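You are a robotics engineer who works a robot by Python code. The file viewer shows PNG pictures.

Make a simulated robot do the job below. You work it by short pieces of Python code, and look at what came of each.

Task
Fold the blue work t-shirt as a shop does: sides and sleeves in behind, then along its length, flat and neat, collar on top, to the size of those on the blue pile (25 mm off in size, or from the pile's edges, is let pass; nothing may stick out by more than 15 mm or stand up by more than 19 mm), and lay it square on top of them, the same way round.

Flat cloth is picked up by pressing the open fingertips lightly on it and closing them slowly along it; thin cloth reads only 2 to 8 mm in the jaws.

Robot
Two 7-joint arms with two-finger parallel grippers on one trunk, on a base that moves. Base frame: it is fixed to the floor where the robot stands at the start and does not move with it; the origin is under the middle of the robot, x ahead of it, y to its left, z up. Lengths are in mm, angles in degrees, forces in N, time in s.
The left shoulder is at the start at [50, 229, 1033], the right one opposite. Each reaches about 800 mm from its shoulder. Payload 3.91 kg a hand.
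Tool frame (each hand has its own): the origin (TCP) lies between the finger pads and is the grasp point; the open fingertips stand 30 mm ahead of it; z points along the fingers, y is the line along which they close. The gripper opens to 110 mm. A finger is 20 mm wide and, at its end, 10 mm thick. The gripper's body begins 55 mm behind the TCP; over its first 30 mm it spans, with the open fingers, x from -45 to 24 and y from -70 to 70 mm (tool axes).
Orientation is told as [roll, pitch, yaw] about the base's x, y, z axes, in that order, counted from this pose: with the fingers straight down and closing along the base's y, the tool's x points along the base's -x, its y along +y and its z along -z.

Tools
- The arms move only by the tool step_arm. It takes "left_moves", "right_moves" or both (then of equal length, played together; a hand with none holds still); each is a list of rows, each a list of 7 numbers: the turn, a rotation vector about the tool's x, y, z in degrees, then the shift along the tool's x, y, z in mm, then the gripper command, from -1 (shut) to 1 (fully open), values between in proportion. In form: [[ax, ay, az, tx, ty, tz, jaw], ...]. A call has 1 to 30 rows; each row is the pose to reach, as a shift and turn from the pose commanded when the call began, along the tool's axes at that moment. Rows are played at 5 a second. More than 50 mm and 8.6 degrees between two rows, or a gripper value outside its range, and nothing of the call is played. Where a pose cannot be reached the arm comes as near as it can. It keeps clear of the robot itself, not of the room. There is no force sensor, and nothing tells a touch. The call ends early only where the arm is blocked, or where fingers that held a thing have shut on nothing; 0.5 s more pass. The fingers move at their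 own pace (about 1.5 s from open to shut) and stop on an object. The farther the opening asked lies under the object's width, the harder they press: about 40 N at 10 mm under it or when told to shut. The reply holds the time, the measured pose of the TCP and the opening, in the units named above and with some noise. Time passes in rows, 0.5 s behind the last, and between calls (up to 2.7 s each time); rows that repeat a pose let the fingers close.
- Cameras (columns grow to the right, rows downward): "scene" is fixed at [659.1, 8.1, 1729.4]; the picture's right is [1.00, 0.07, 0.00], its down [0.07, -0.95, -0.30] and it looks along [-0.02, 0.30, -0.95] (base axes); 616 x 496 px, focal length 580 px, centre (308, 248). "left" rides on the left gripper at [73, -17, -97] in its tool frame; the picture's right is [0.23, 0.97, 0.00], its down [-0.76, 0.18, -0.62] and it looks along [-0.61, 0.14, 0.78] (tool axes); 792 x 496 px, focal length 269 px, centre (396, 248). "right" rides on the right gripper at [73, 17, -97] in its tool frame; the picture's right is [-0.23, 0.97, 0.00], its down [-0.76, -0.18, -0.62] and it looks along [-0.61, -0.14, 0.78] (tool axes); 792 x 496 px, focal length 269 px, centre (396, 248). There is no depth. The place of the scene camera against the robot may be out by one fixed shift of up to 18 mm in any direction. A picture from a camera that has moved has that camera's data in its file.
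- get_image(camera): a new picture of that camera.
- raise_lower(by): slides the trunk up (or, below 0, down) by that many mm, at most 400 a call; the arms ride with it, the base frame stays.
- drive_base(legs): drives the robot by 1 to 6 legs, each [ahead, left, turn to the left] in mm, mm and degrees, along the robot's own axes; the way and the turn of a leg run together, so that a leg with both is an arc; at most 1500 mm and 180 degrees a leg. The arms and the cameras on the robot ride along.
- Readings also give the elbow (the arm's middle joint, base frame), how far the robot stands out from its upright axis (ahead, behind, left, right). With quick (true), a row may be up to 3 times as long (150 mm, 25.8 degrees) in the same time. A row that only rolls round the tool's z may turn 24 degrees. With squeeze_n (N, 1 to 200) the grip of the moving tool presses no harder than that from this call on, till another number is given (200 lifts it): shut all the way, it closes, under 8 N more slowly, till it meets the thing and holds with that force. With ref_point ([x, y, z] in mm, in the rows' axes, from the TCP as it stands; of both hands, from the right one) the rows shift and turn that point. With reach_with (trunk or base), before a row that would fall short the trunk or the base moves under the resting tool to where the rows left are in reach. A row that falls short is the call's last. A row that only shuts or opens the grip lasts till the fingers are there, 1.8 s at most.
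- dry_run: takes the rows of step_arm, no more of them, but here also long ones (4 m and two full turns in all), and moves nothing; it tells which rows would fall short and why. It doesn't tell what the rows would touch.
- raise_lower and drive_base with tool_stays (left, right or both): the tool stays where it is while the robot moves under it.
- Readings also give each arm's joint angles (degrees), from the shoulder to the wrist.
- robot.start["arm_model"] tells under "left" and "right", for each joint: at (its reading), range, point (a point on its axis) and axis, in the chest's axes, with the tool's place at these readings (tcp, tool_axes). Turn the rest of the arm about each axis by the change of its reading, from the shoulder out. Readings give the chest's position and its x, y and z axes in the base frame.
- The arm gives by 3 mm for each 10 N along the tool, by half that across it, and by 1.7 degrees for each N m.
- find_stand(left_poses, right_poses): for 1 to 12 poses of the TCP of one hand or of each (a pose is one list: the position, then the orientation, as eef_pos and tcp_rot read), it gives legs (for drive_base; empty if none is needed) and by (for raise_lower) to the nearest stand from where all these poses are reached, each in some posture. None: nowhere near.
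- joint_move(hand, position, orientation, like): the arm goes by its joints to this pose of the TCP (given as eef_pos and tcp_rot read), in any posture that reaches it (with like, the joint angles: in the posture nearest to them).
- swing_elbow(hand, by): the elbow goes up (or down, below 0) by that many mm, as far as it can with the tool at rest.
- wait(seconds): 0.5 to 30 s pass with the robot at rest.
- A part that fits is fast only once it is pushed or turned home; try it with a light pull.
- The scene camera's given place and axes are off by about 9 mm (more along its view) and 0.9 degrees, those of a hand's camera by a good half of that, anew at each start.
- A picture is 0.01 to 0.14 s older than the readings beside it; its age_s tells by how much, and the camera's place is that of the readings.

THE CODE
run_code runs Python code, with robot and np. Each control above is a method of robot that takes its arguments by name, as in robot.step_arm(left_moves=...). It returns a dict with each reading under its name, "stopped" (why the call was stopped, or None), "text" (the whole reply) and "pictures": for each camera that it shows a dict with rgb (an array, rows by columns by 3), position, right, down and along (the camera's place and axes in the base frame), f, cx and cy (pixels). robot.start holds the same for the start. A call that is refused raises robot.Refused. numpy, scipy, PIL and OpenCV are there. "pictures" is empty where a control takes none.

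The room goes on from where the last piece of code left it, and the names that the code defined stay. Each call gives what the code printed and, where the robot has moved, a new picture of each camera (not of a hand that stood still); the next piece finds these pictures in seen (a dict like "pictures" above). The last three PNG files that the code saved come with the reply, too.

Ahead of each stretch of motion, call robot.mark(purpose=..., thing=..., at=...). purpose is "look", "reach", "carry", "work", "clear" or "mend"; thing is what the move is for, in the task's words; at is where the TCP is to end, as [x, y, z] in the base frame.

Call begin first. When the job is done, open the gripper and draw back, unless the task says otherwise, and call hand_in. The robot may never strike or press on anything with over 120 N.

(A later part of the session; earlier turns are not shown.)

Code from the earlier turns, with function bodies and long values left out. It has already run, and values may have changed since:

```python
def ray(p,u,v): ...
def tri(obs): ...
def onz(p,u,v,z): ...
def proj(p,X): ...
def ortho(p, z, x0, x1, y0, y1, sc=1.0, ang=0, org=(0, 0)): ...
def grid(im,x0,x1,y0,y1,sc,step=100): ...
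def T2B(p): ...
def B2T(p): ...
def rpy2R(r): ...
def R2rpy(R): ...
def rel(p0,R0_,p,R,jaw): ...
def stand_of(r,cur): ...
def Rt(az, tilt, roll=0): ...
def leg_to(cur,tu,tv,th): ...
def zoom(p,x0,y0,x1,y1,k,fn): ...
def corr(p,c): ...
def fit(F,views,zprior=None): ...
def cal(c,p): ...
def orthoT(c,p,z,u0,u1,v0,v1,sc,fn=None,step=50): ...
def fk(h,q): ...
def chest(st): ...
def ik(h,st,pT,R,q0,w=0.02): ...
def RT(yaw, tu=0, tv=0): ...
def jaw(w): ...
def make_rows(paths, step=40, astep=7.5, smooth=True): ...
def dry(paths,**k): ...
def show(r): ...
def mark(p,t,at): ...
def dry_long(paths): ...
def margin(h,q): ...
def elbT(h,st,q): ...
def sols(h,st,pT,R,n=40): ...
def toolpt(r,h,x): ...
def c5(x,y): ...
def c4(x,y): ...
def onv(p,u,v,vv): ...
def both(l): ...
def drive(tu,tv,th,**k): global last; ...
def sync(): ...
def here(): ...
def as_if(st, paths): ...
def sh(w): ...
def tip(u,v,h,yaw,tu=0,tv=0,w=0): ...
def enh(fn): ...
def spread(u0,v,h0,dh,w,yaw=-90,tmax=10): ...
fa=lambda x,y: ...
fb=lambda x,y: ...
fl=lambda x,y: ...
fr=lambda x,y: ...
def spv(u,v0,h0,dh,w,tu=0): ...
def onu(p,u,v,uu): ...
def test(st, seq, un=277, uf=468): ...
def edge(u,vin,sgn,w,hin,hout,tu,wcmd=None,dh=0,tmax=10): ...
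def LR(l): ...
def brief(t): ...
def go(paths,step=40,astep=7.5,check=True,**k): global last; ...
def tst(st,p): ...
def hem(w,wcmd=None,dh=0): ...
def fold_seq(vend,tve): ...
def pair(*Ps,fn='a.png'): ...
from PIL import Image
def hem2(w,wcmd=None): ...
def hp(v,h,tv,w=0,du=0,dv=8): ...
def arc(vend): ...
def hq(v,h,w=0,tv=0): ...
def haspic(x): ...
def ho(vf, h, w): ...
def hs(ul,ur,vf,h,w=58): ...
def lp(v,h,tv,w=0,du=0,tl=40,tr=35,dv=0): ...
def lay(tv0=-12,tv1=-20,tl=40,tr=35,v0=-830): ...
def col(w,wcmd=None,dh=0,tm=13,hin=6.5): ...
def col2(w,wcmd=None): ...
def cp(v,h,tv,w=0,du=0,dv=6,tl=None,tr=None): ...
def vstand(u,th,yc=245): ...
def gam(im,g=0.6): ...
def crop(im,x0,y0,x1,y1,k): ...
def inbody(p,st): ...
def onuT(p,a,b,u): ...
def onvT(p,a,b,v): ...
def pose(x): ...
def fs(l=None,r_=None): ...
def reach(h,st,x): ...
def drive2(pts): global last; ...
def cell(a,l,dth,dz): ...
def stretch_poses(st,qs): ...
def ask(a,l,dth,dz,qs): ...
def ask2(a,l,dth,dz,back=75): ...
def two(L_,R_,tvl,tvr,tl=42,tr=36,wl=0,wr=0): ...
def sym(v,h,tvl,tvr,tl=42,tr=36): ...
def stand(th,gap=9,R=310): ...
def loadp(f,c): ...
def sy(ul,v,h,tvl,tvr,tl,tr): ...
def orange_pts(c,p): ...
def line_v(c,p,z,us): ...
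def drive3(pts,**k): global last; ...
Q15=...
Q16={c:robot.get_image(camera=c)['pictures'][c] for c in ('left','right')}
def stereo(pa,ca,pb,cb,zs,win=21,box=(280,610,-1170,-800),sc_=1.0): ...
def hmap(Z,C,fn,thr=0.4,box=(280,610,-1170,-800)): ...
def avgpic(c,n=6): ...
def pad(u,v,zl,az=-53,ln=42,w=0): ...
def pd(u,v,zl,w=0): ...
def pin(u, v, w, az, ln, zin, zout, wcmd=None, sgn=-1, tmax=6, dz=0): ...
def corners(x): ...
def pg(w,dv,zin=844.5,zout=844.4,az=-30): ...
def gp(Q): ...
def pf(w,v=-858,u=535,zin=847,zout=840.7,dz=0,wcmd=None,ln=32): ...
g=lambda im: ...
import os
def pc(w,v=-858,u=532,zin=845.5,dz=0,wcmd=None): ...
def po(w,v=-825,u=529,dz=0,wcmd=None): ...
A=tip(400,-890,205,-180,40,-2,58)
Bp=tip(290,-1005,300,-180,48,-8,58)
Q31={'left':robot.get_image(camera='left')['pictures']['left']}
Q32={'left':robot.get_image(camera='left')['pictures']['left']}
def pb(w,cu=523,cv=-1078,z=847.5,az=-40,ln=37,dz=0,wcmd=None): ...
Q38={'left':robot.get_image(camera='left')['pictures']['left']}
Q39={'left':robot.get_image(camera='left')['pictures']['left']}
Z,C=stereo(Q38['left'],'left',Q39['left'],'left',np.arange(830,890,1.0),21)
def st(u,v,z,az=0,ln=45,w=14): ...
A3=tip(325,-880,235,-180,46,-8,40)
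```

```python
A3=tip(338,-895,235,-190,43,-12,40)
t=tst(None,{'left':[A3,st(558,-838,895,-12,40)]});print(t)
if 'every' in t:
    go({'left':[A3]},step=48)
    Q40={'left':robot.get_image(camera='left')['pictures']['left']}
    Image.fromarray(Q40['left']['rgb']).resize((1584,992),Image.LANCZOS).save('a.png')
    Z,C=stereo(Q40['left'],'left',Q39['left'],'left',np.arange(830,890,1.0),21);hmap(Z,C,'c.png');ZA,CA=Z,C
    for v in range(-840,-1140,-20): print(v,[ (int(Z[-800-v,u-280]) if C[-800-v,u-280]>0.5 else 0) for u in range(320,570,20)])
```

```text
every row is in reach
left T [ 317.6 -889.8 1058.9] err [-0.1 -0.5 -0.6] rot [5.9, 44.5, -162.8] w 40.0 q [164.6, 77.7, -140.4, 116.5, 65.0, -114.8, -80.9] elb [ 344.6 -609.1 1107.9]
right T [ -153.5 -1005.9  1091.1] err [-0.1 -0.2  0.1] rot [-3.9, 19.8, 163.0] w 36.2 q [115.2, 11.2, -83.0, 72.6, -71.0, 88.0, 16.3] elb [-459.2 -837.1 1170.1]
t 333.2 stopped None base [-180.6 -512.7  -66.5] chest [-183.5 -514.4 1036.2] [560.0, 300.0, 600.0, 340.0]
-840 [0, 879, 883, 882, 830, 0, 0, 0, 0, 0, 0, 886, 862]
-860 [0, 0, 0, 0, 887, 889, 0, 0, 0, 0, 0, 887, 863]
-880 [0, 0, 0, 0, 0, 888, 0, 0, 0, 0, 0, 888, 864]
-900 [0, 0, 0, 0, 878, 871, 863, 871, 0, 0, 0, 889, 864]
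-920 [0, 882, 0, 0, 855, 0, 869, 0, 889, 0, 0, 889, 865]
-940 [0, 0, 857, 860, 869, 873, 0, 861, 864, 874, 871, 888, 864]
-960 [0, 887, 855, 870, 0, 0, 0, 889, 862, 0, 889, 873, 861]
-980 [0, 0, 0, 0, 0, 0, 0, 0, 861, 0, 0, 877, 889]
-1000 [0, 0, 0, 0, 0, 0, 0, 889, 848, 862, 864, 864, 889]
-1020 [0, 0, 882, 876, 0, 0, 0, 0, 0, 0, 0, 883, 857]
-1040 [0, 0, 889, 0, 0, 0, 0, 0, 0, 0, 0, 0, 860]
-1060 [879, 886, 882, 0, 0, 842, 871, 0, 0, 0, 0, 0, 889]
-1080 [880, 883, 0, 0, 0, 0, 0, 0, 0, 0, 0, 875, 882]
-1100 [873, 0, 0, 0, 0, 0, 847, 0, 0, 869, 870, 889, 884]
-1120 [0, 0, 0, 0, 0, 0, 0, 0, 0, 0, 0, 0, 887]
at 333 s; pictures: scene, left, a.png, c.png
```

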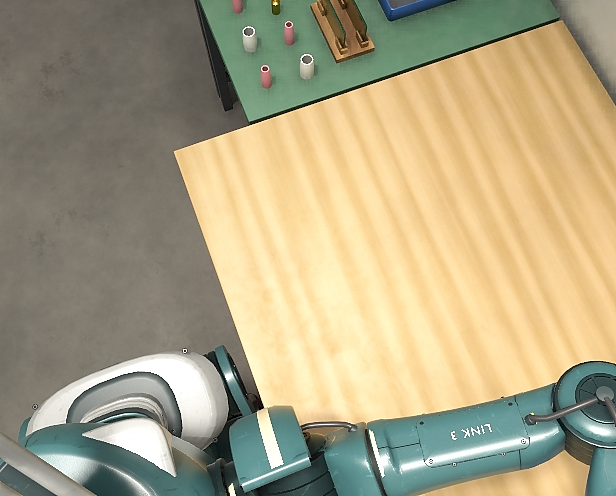

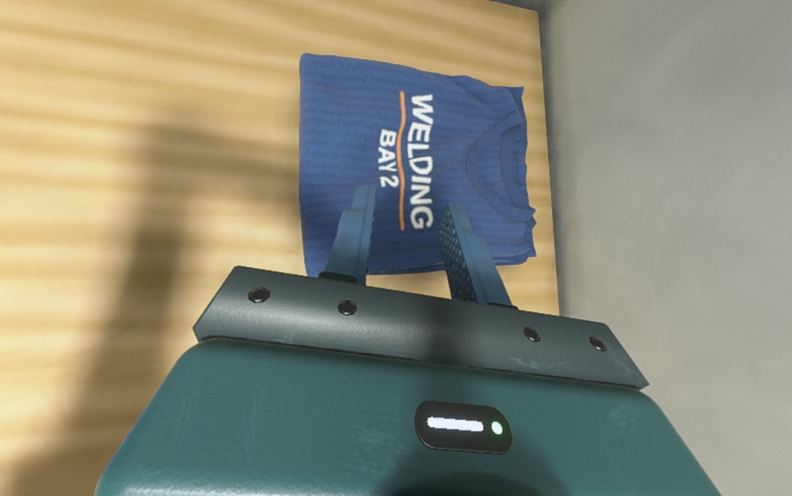

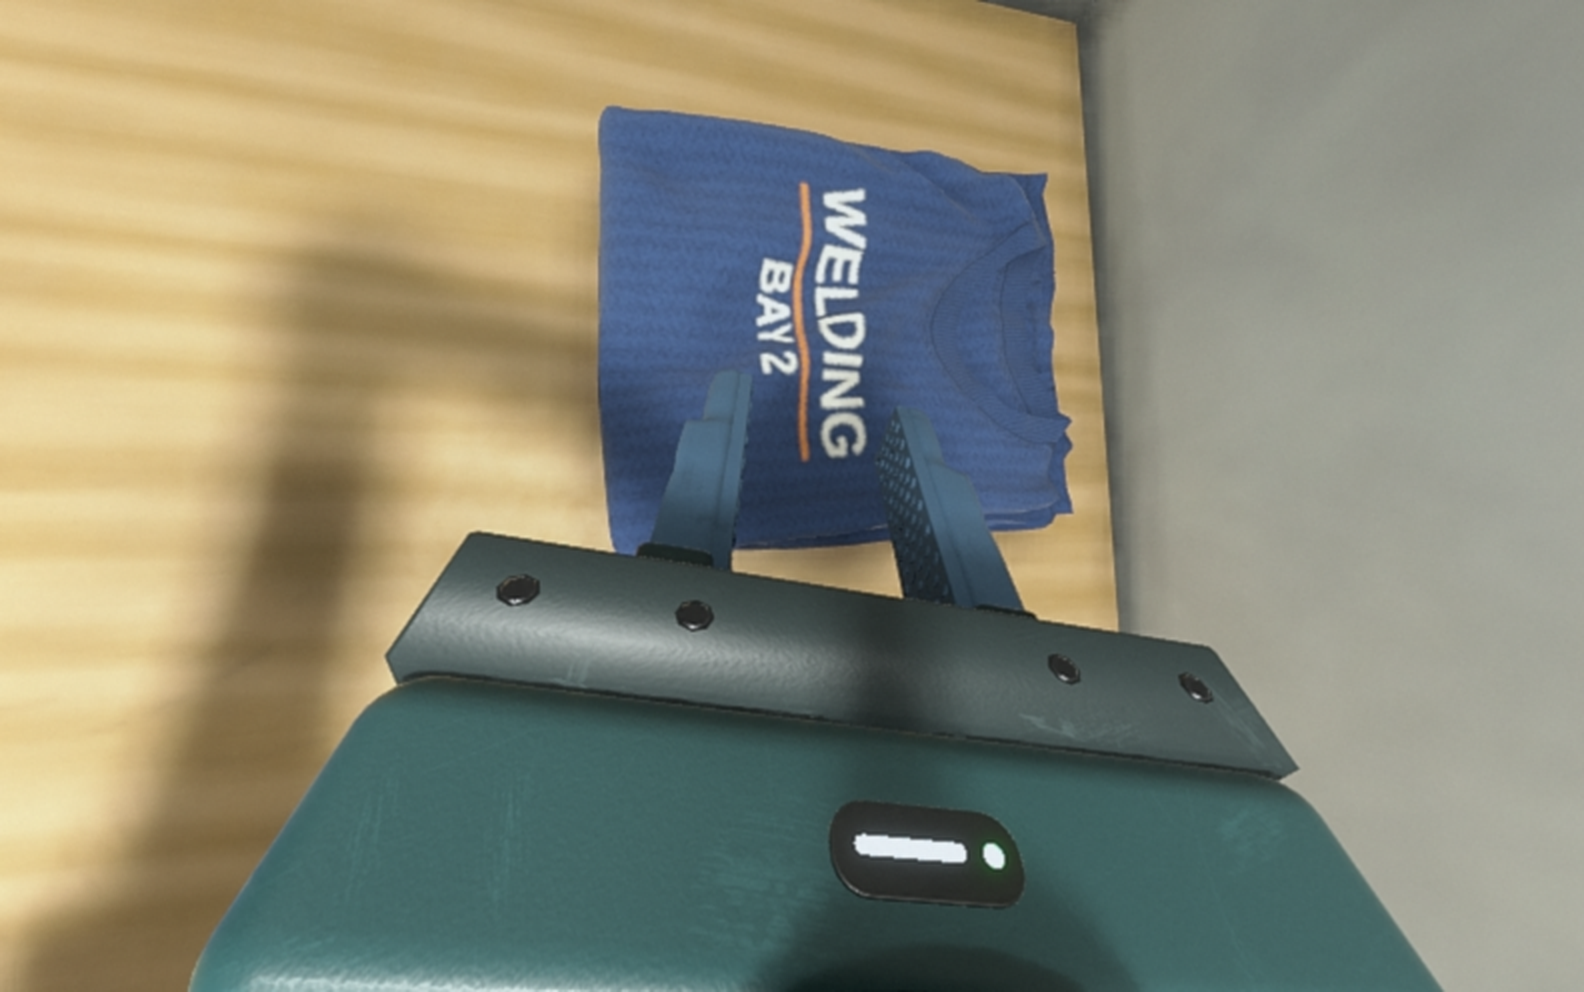

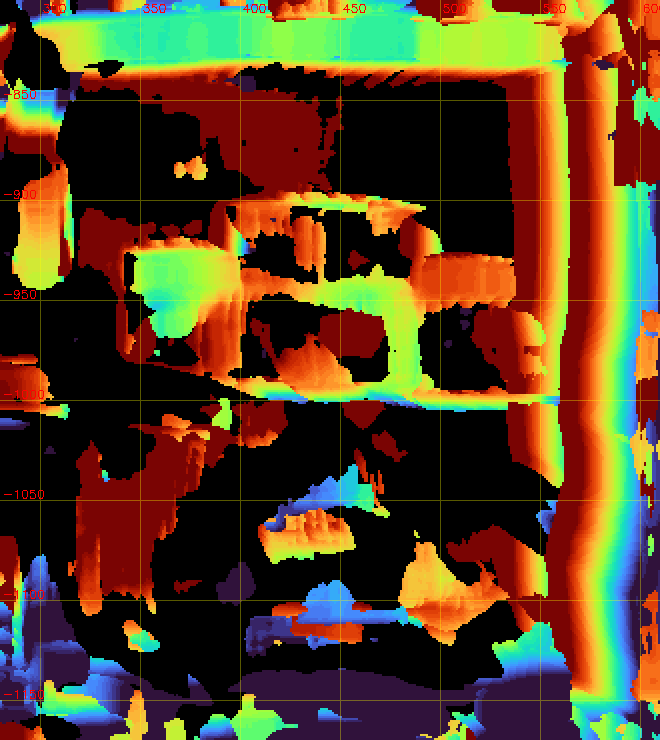

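```python
def shifted(p,dT):
    q=dict(p);q['position']=np.array(p['position'])+(T2B(np.array(dT,float))-T2B(np.zeros(3)));return q
def stereo2(pa,pb,zs=np.arange(835,895,1.0),win=19):
    b=B2T(np.array(pb['position']))-B2T(np.array(pa['position']));c=np.array([440,-950,860.])
    def gp_(p,z):
        P=B2T(np.array(p['position']));return (c+(c-P)*(860-z)/(P[2]-860))[:2]
    e=(gp_(pa,850)-gp_(pb,850));e/=np.linalg.norm(e);n=np.array([-e[1],e[0],0])
    sc=[]
    for d in np.arange(-7,7.1,1):
        Z,C=stereo(shifted(pa,n*d),'left',pb,'left',zs[::3],21,box=(360,550,-1000,-900));sc.append((C.mean(),d))
    d=max(sc)[1]
    Z,C=stereo(shifted(pa,n*d),'left',pb,'left',zs,win);print('offset',d,round(max(sc)[0],2))
    return Z,C
def table_(Z,C,thr=0.5):
    print('    ',list(range(320,570,20)))
    for v in range(-840,-1140,-20): print(v,[ (int(Z[-800-v,u-280]) if C[-800-v,u-280]>thr else 0) for u in range(320,570,20)])
ZA,CA=stereo2(Q40['left'],Q39['left']);table_(ZA,CA);hmap(ZA-5,CA,'c.png')
ZB,CB=stereo2(Q40['left'],Q38['left']);table_(ZB,CB);hmap(ZB,CB,'d.png')
Image.fromarray(np.hstack([np.array(Image.open('c.png')),np.array(Image.open('d.png'))])).save('c.png');os.remove('d.png')
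```

```text
offset 4.0 0.88
     [320, 340, 360, 380, 400, 420, 440, 460, 480, 500, 520, 540, 560]
-840 [0, 872, 871, 871, 866, 865, 870, 876, 875, 877, 877, 880, 879]
-860 [0, 0, 0, 0, 872, 865, 874, 877, 879, 878, 875, 891, 880]
-880 [0, 0, 0, 0, 878, 865, 866, 877, 881, 879, 875, 893, 894]
-900 [0, 0, 0, 0, 886, 873, 862, 871, 879, 880, 877, 894, 894]
-920 [0, 864, 863, 869, 866, 874, 860, 863, 876, 880, 878, 894, 894]
-940 [0, 0, 861, 864, 870, 875, 863, 862, 866, 877, 876, 893, 894]
-960 [0, 0, 860, 860, 864, 869, 868, 861, 862, 876, 875, 874, 894]
-980 [0, 0, 893, 0, 863, 864, 872, 864, 861, 868, 872, 877, 890]
-1000 [0, 0, 0, 0, 0, 860, 869, 869, 860, 867, 869, 886, 889]
-1020 [0, 0, 0, 0, 862, 855, 854, 867, 862, 863, 867, 877, 882]
-1040 [0, 0, 0, 860, 860, 855, 852, 853, 863, 859, 865, 887, 893]
-1060 [0, 862, 857, 859, 858, 854, 850, 849, 856, 857, 859, 867, 893]
-1080 [852, 862, 857, 857, 857, 851, 850, 851, 851, 858, 856, 879, 893]
-1100 [0, 860, 857, 857, 851, 850, 850, 850, 850, 857, 862, 882, 885]
-1120 [0, 857, 854, 849, 850, 850, 849, 849, 849, 861, 861, 859, 889]
offset 4.0 0.79
     [320, 340, 360, 380, 400, 420, 440, 460, 480, 500, 520, 540, 560]
-840 [0, 865, 0, 0, 0, 0, 0, 0, 0, 0, 0, 0, 0]
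-860 [0, 858, 868, 0, 0, 0, 0, 0, 0, 0, 835, 0, 0]
-880 [0, 0, 0, 845, 0, 855, 859, 866, 869, 869, 865, 863, 868]
-900 [0, 0, 0, 0, 0, 866, 851, 853, 860, 871, 867, 867, 869]
-920 [0, 859, 855, 0, 868, 866, 854, 852, 859, 870, 868, 867, 869]
-940 [0, 858, 850, 852, 859, 866, 857, 851, 854, 866, 866, 865, 868]
-960 [0, 0, 0, 851, 857, 863, 863, 851, 850, 863, 864, 863, 865]
-980 [0, 0, 0, 0, 859, 858, 862, 858, 850, 859, 861, 862, 844]
-1000 [0, 0, 0, 0, 0, 850, 857, 860, 850, 857, 859, 861, 0]
-1020 [0, 0, 865, 0, 0, 848, 845, 853, 854, 850, 855, 863, 0]
-1040 [875, 0, 0, 0, 0, 846, 842, 841, 852, 848, 851, 865, 0]
-1060 [0, 873, 0, 0, 874, 0, 0, 840, 843, 847, 848, 862, 855]
-1080 [0, 878, 0, 0, 0, 0, 0, 0, 0, 842, 843, 848, 0]
-1100 [839, 0, 0, 0, 0, 0, 839, 0, 0, 0, 856, 846, 855]
-1120 [843, 0, 0, 860, 0, 839, 872, 871, 840, 847, 845, 852, 853]
at 333 s; pictures: c.png
```

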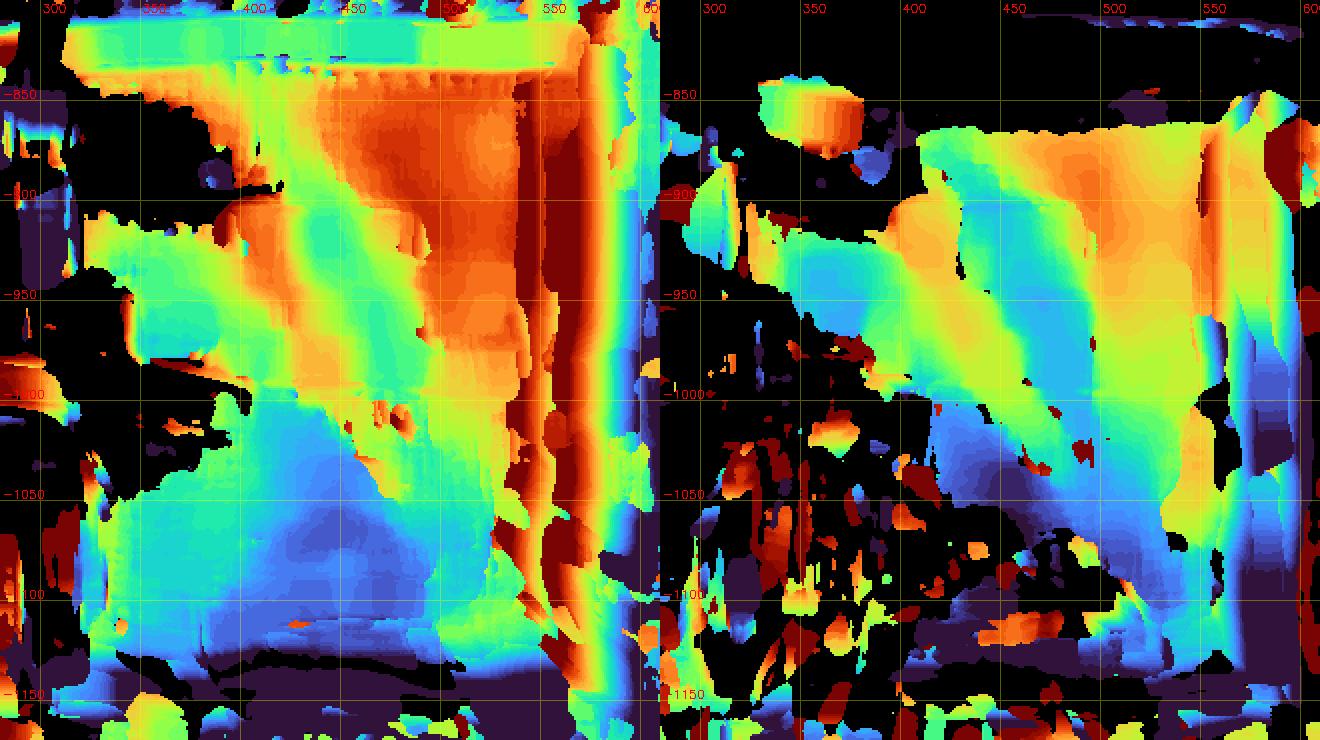

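```python
S=lambda u,z,v=-840: st(u,v,z,-12,40,14)
print(tst(None,{'left':[S(558,895),S(558,847),S(318,847),S(312,900),A3]}))
go({'left':[S(540,925,-850),S(558,880),S(556,847)]},step=[48,30,12])
Q41={'left':robot.get_image(camera='left')['pictures']['left']}
mark('work','fold of the blue work t-shirt',S(440,846)[0])
go({'left':[S(440,846.5)]},step=13)
Q42={'left':robot.get_image(camera='left')['pictures']['left']}
Image.fromarray(np.vstack([g(Q['left']['rgb'][:400]) for Q in (Q41,Q42)])).resize((1386,1400),Image.LANCZOS).save('a.png')
```

```text
every row is in reach
left T [ 545.1 -837.9  876.8] err [ 0.4 -0.3  0.4] rot [-0.2, 40.1, -167.3] w 14.0 q [137.8, 108.2, -125.2, 92.1, 40.5, -83.9, -116.0] elb [ 344.9 -527.7  968.1]
right T [ -153.5 -1005.7  1091. ] err [-0.1 -0.   0. ] rot [-3.9, 19.8, 163.0] w 36.2 q [115.3, 11.2, -83.0, 72.4, -70.9, 88.0, 16.2] elb [-459.2 -837.1 1169. ]
t 335.8 stopped None base [-180.6 -512.7  -66.5] chest [-183.6 -514.4 1035.4] [560.0, 300.0, 770.0, 330.0]
left T [ 428.6 -838.   875.9] err [-0.  -0.5 -0. ] rot [-0.2, 40.1, -167.2] w 14.0 q [128.1, 108.1, -122.3, 115.3, 41.5, -96.0, -96.6] elb [ 346.2 -517.5  979. ]
right T [ -153.4 -1005.7  1090.9] err [ 0.   0.  -0.1] rot [-3.9, 19.8, 163.0] w 36.2 q [115.2, 11.2, -83.0, 72.6, -71.0, 87.9, 16.3] elb [-459.1 -836.9 1169.9]
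t 338.0 stopped None base [-180.6 -512.7  -66.5] chest [-183.3 -514.2 1036.4] [560.0, 300.0, 650.0, 340.0]
at 339 s; pictures: scene, left, a.png
```

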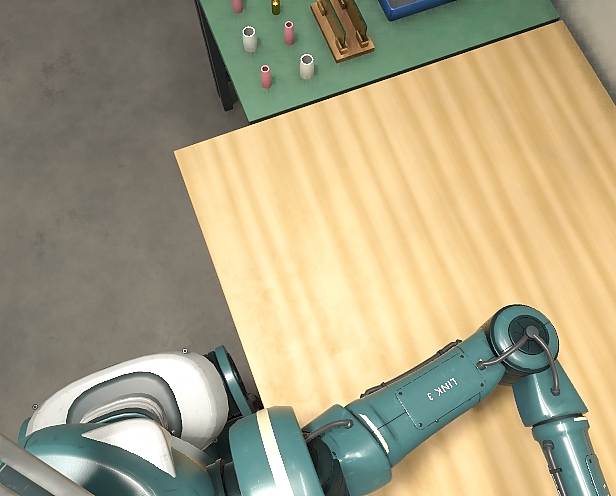

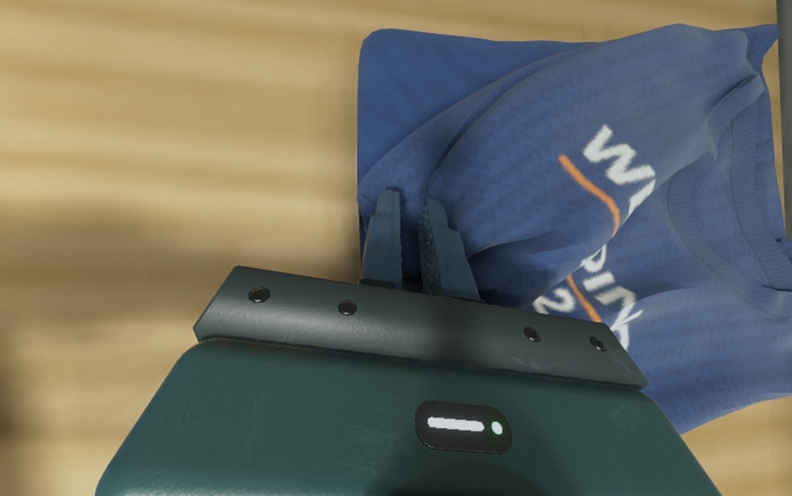

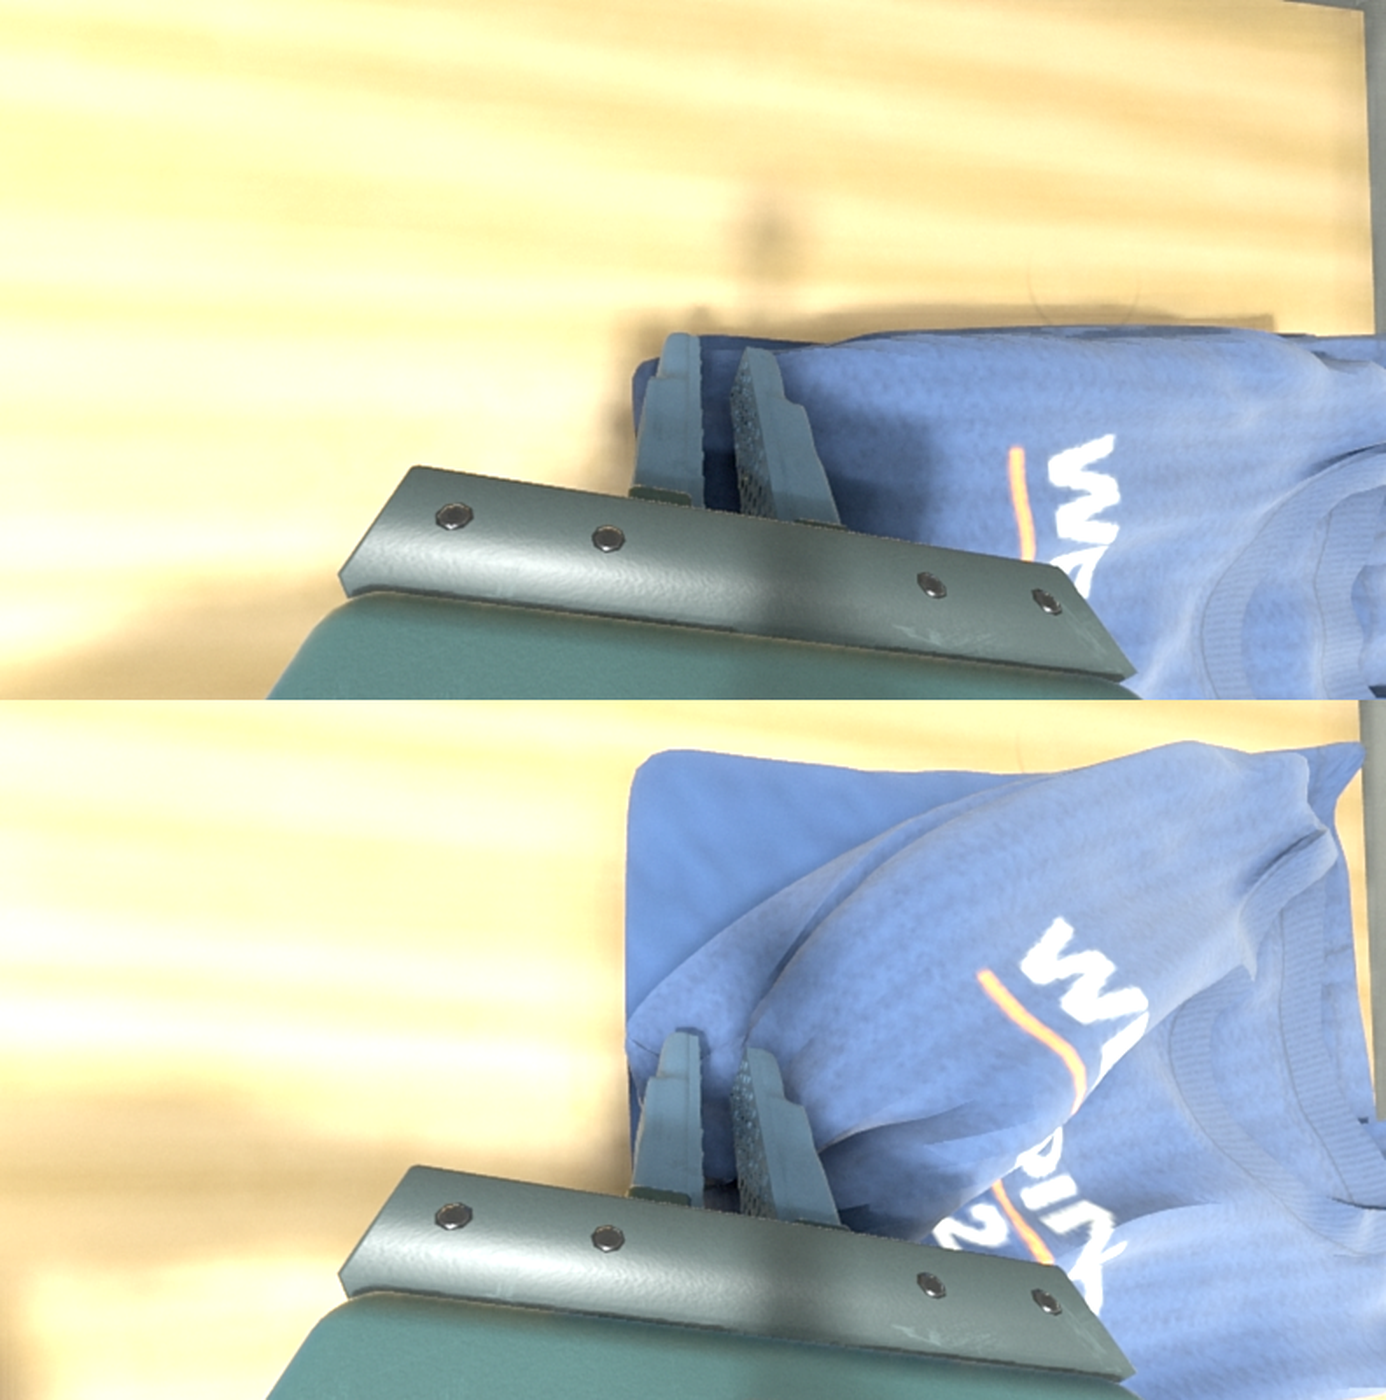

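```python
ims=[g(orthoT('left',Q['left'],848,300,620,-1180,-780,2.4,None,20)) for Q in (Q41,Q42)]
Image.fromarray(np.hstack(ims)).save('b.png')
Image.fromarray(g(np.array(crop(Q42['left']['rgb'],330,120,560,320,6)))).save('a.png')
```

```text
at 339 s; pictures: b.png, a.png
```

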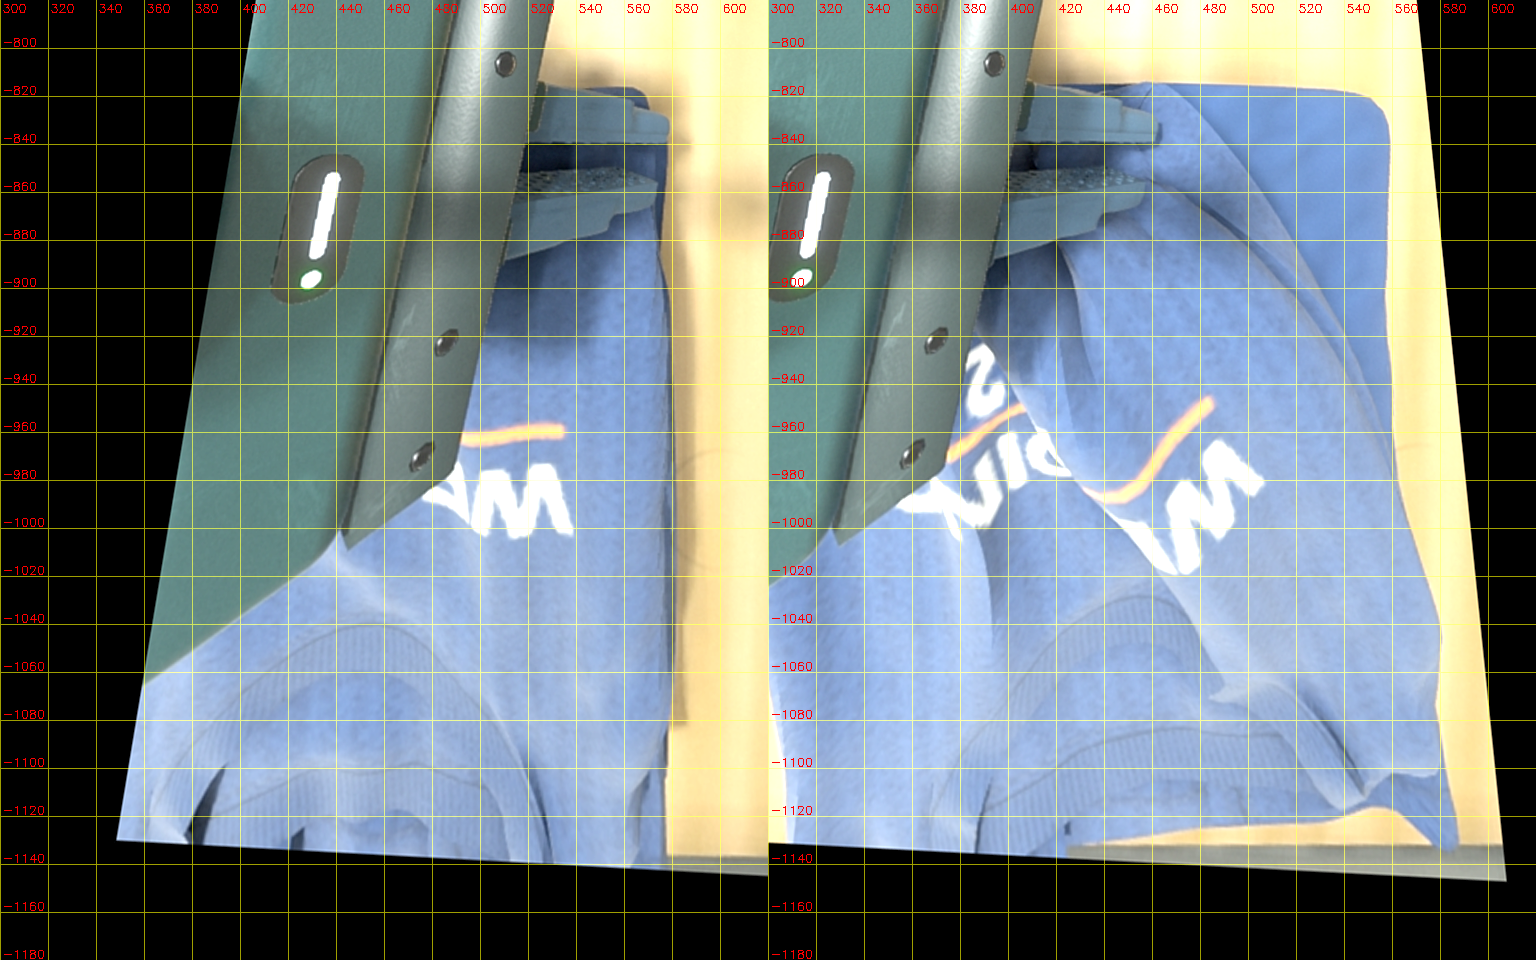

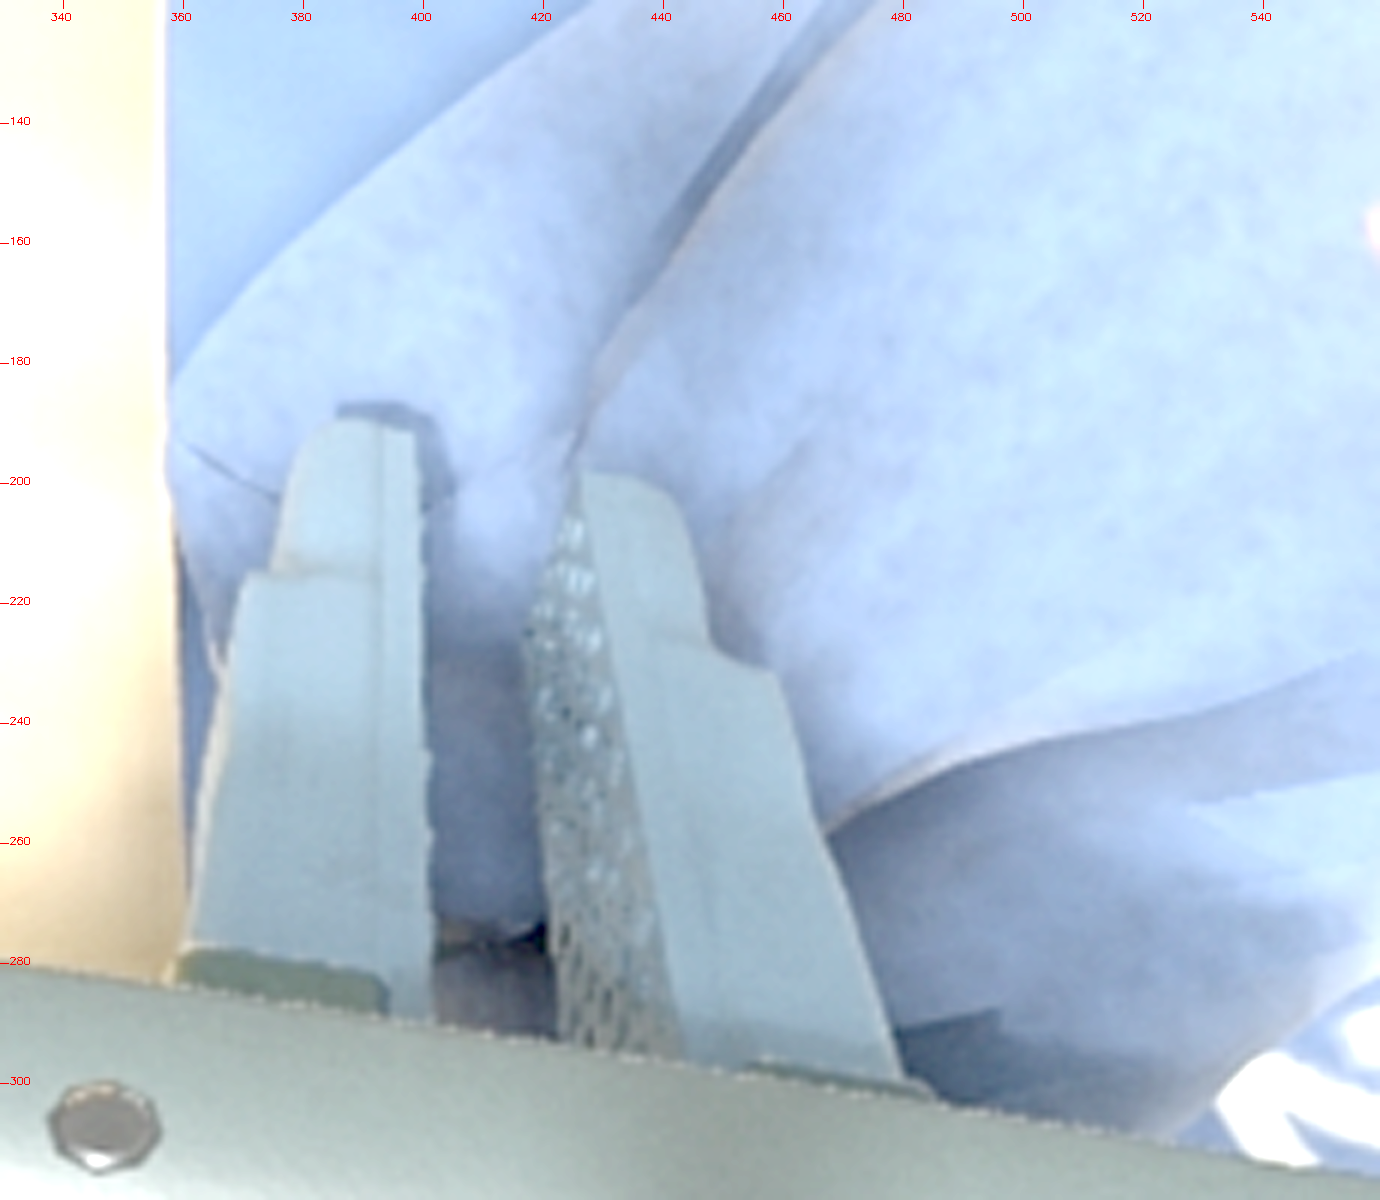

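```python
mark('mend','fold of the blue work t-shirt',S(556,846.5)[0])
go({'left':[S(485,846)]},step=9)
Q43={'left':robot.get_image(camera='left')['pictures']['left']}
ims=[g(orthoT('left',Q['left'],848,300,620,-1180,-780,2.4,None,20)) for Q in (Q42,Q43)]
Image.fromarray(np.hstack(ims)).save('b.png')
```

```text
left T [ 473.9 -837.3  875.8] err [0.3 0.2 0.4] rot [-0.2, 39.9, -167.3] w 14.0 q [126.6, 108.4, -119.5, 107.2, 42.0, -90.3, -103.3] elb [ 345.2 -514.9  979.9]
right T [ -153.3 -1005.8  1091. ] err [ 0.  -0.1  0. ] rot [-3.9, 19.8, 163.0] w 36.2 q [115.2, 11.2, -83.0, 72.6, -71.0, 87.9, 16.3] elb [-459.1 -836.9 1169.9]
t 340.2 stopped None base [-180.6 -512.7  -66.5] chest [-183.2 -514.3 1036.4] [560.0, 300.0, 700.0, 340.0]
at 340 s; pictures: scene, left, b.png
```

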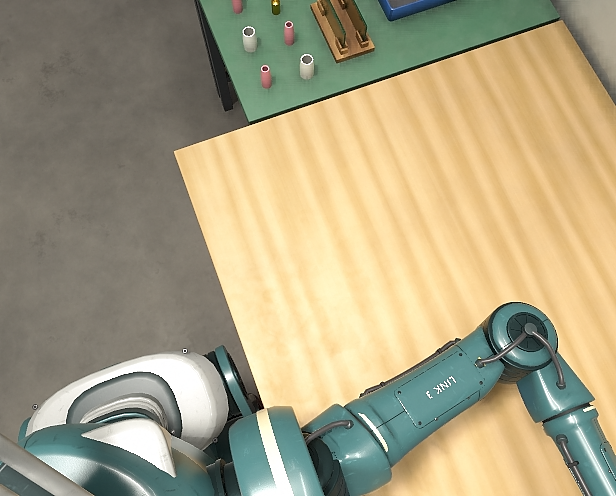

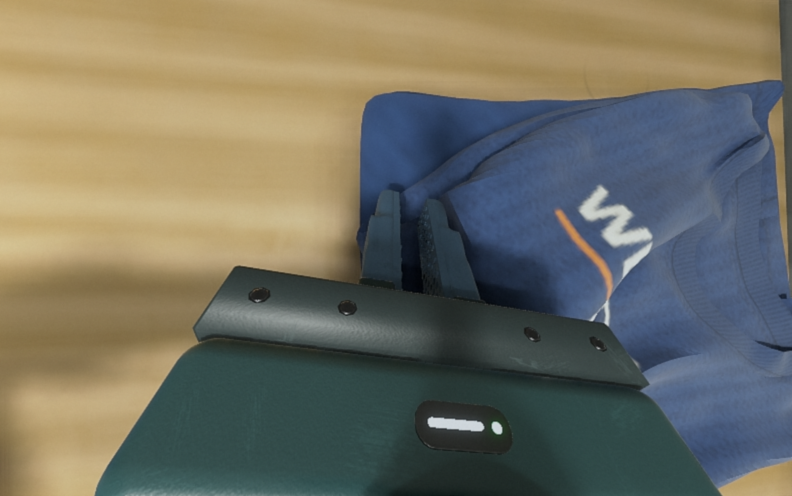

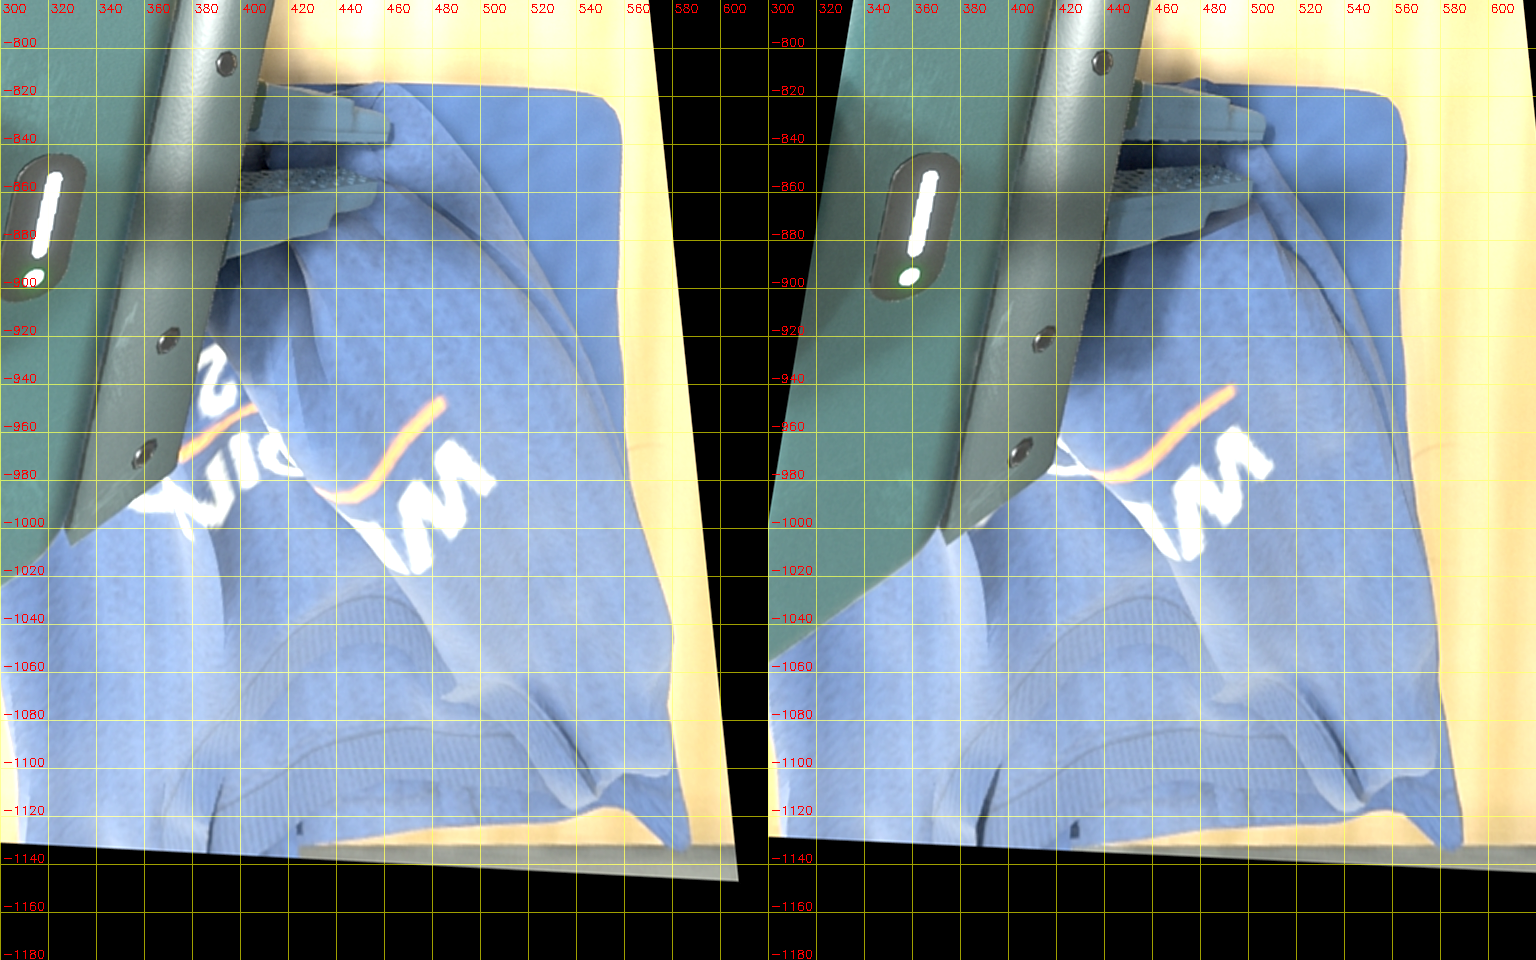

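```python
Image.fromarray(g(np.array(crop(Q43['left']['rgb'],330,120,560,320,6)))).save('a.png')
pr=robot.get_image(camera='right')['pictures']['right'];Image.fromarray(g(pr['rgb'])).resize((1188,744)).save('b.png')
```

```text
at 340 s; pictures: a.png, b.png
```

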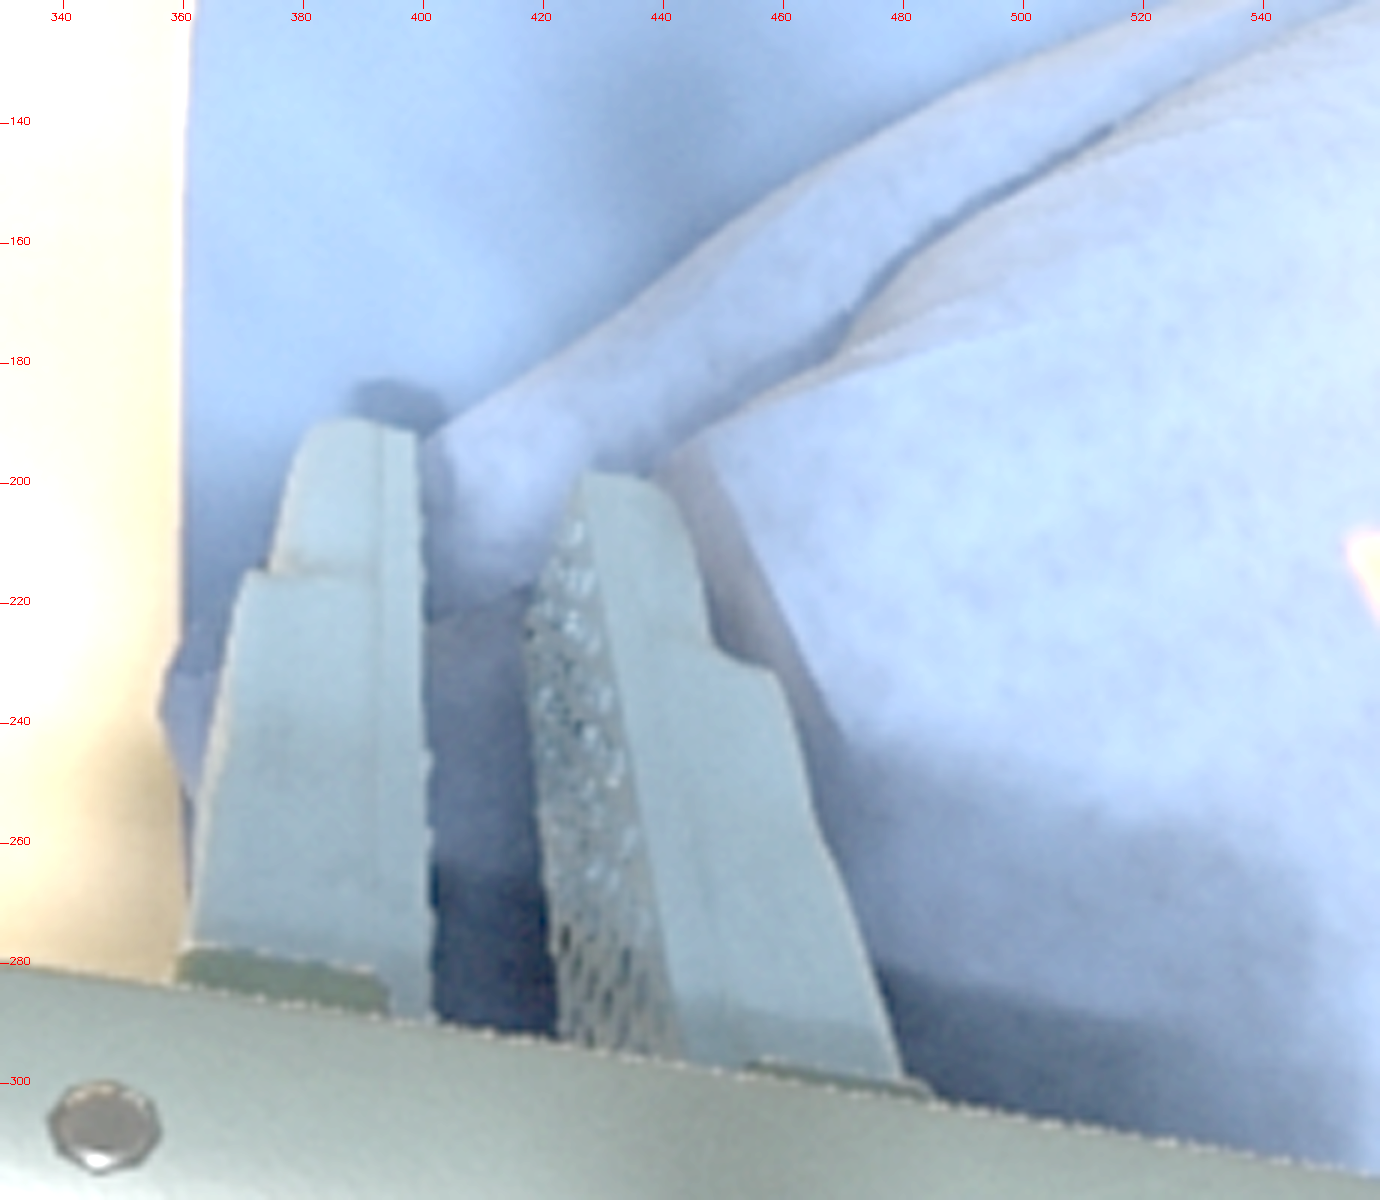

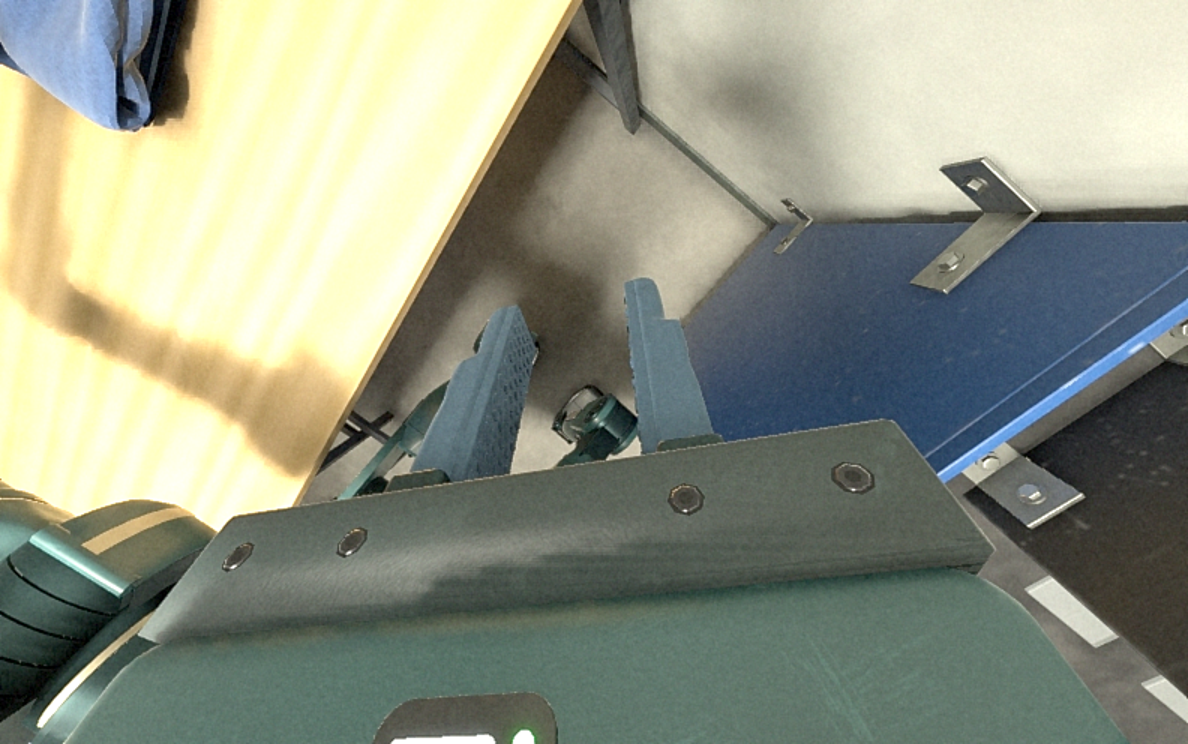

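```python
A4=tip(385,-850,170,-188,38,-8,50)
print(tst(None,{'left':[S(485,885),A4]}))
mark('mend','fold of the blue work t-shirt',A4[0])
go({'left':[st(487,-840,895,-12,40,20),tip(440,-845,140,-190,39,-8,45),A4]},step=[25,40,40])
Q44={'left':robot.get_image(camera='left')['pictures']['left']}
Image.fromarray(g(Q44['left']['rgb'])).resize((1584,992),Image.LANCZOS).save('a.png')
Image.fromarray(g(orthoT('left',Q44['left'],855,260,620,-1180,-760,2.6,None,20))).save('b.png')
```

```text
every row is in reach
left T [ 366.1 -845.9  996.5] err [-0.5  0.2 -0.1] rot [3.2, 38.9, -161.8] w 50.8 q [113.2, 95.9, -89.9, 119.4, 57.3, -115.3, -89.0] elb [ 355.6 -563.6 1031.9]
right T [ -153.4 -1005.8  1091.1] err [-0.  -0.1  0.1] rot [-3.9, 19.8, 163.0] w 36.2 q [115.3, 11.3, -83.2, 72.7, -70.8, 87.8, 16.3] elb [-459.4 -836.8 1171. ]
t 342.4 stopped None base [-180.6 -512.7  -66.5] chest [-183.2 -514.3 1036.9] [560.0, 300.0, 600.0, 340.0]
at 342 s; pictures: scene, left, a.png, b.png
```

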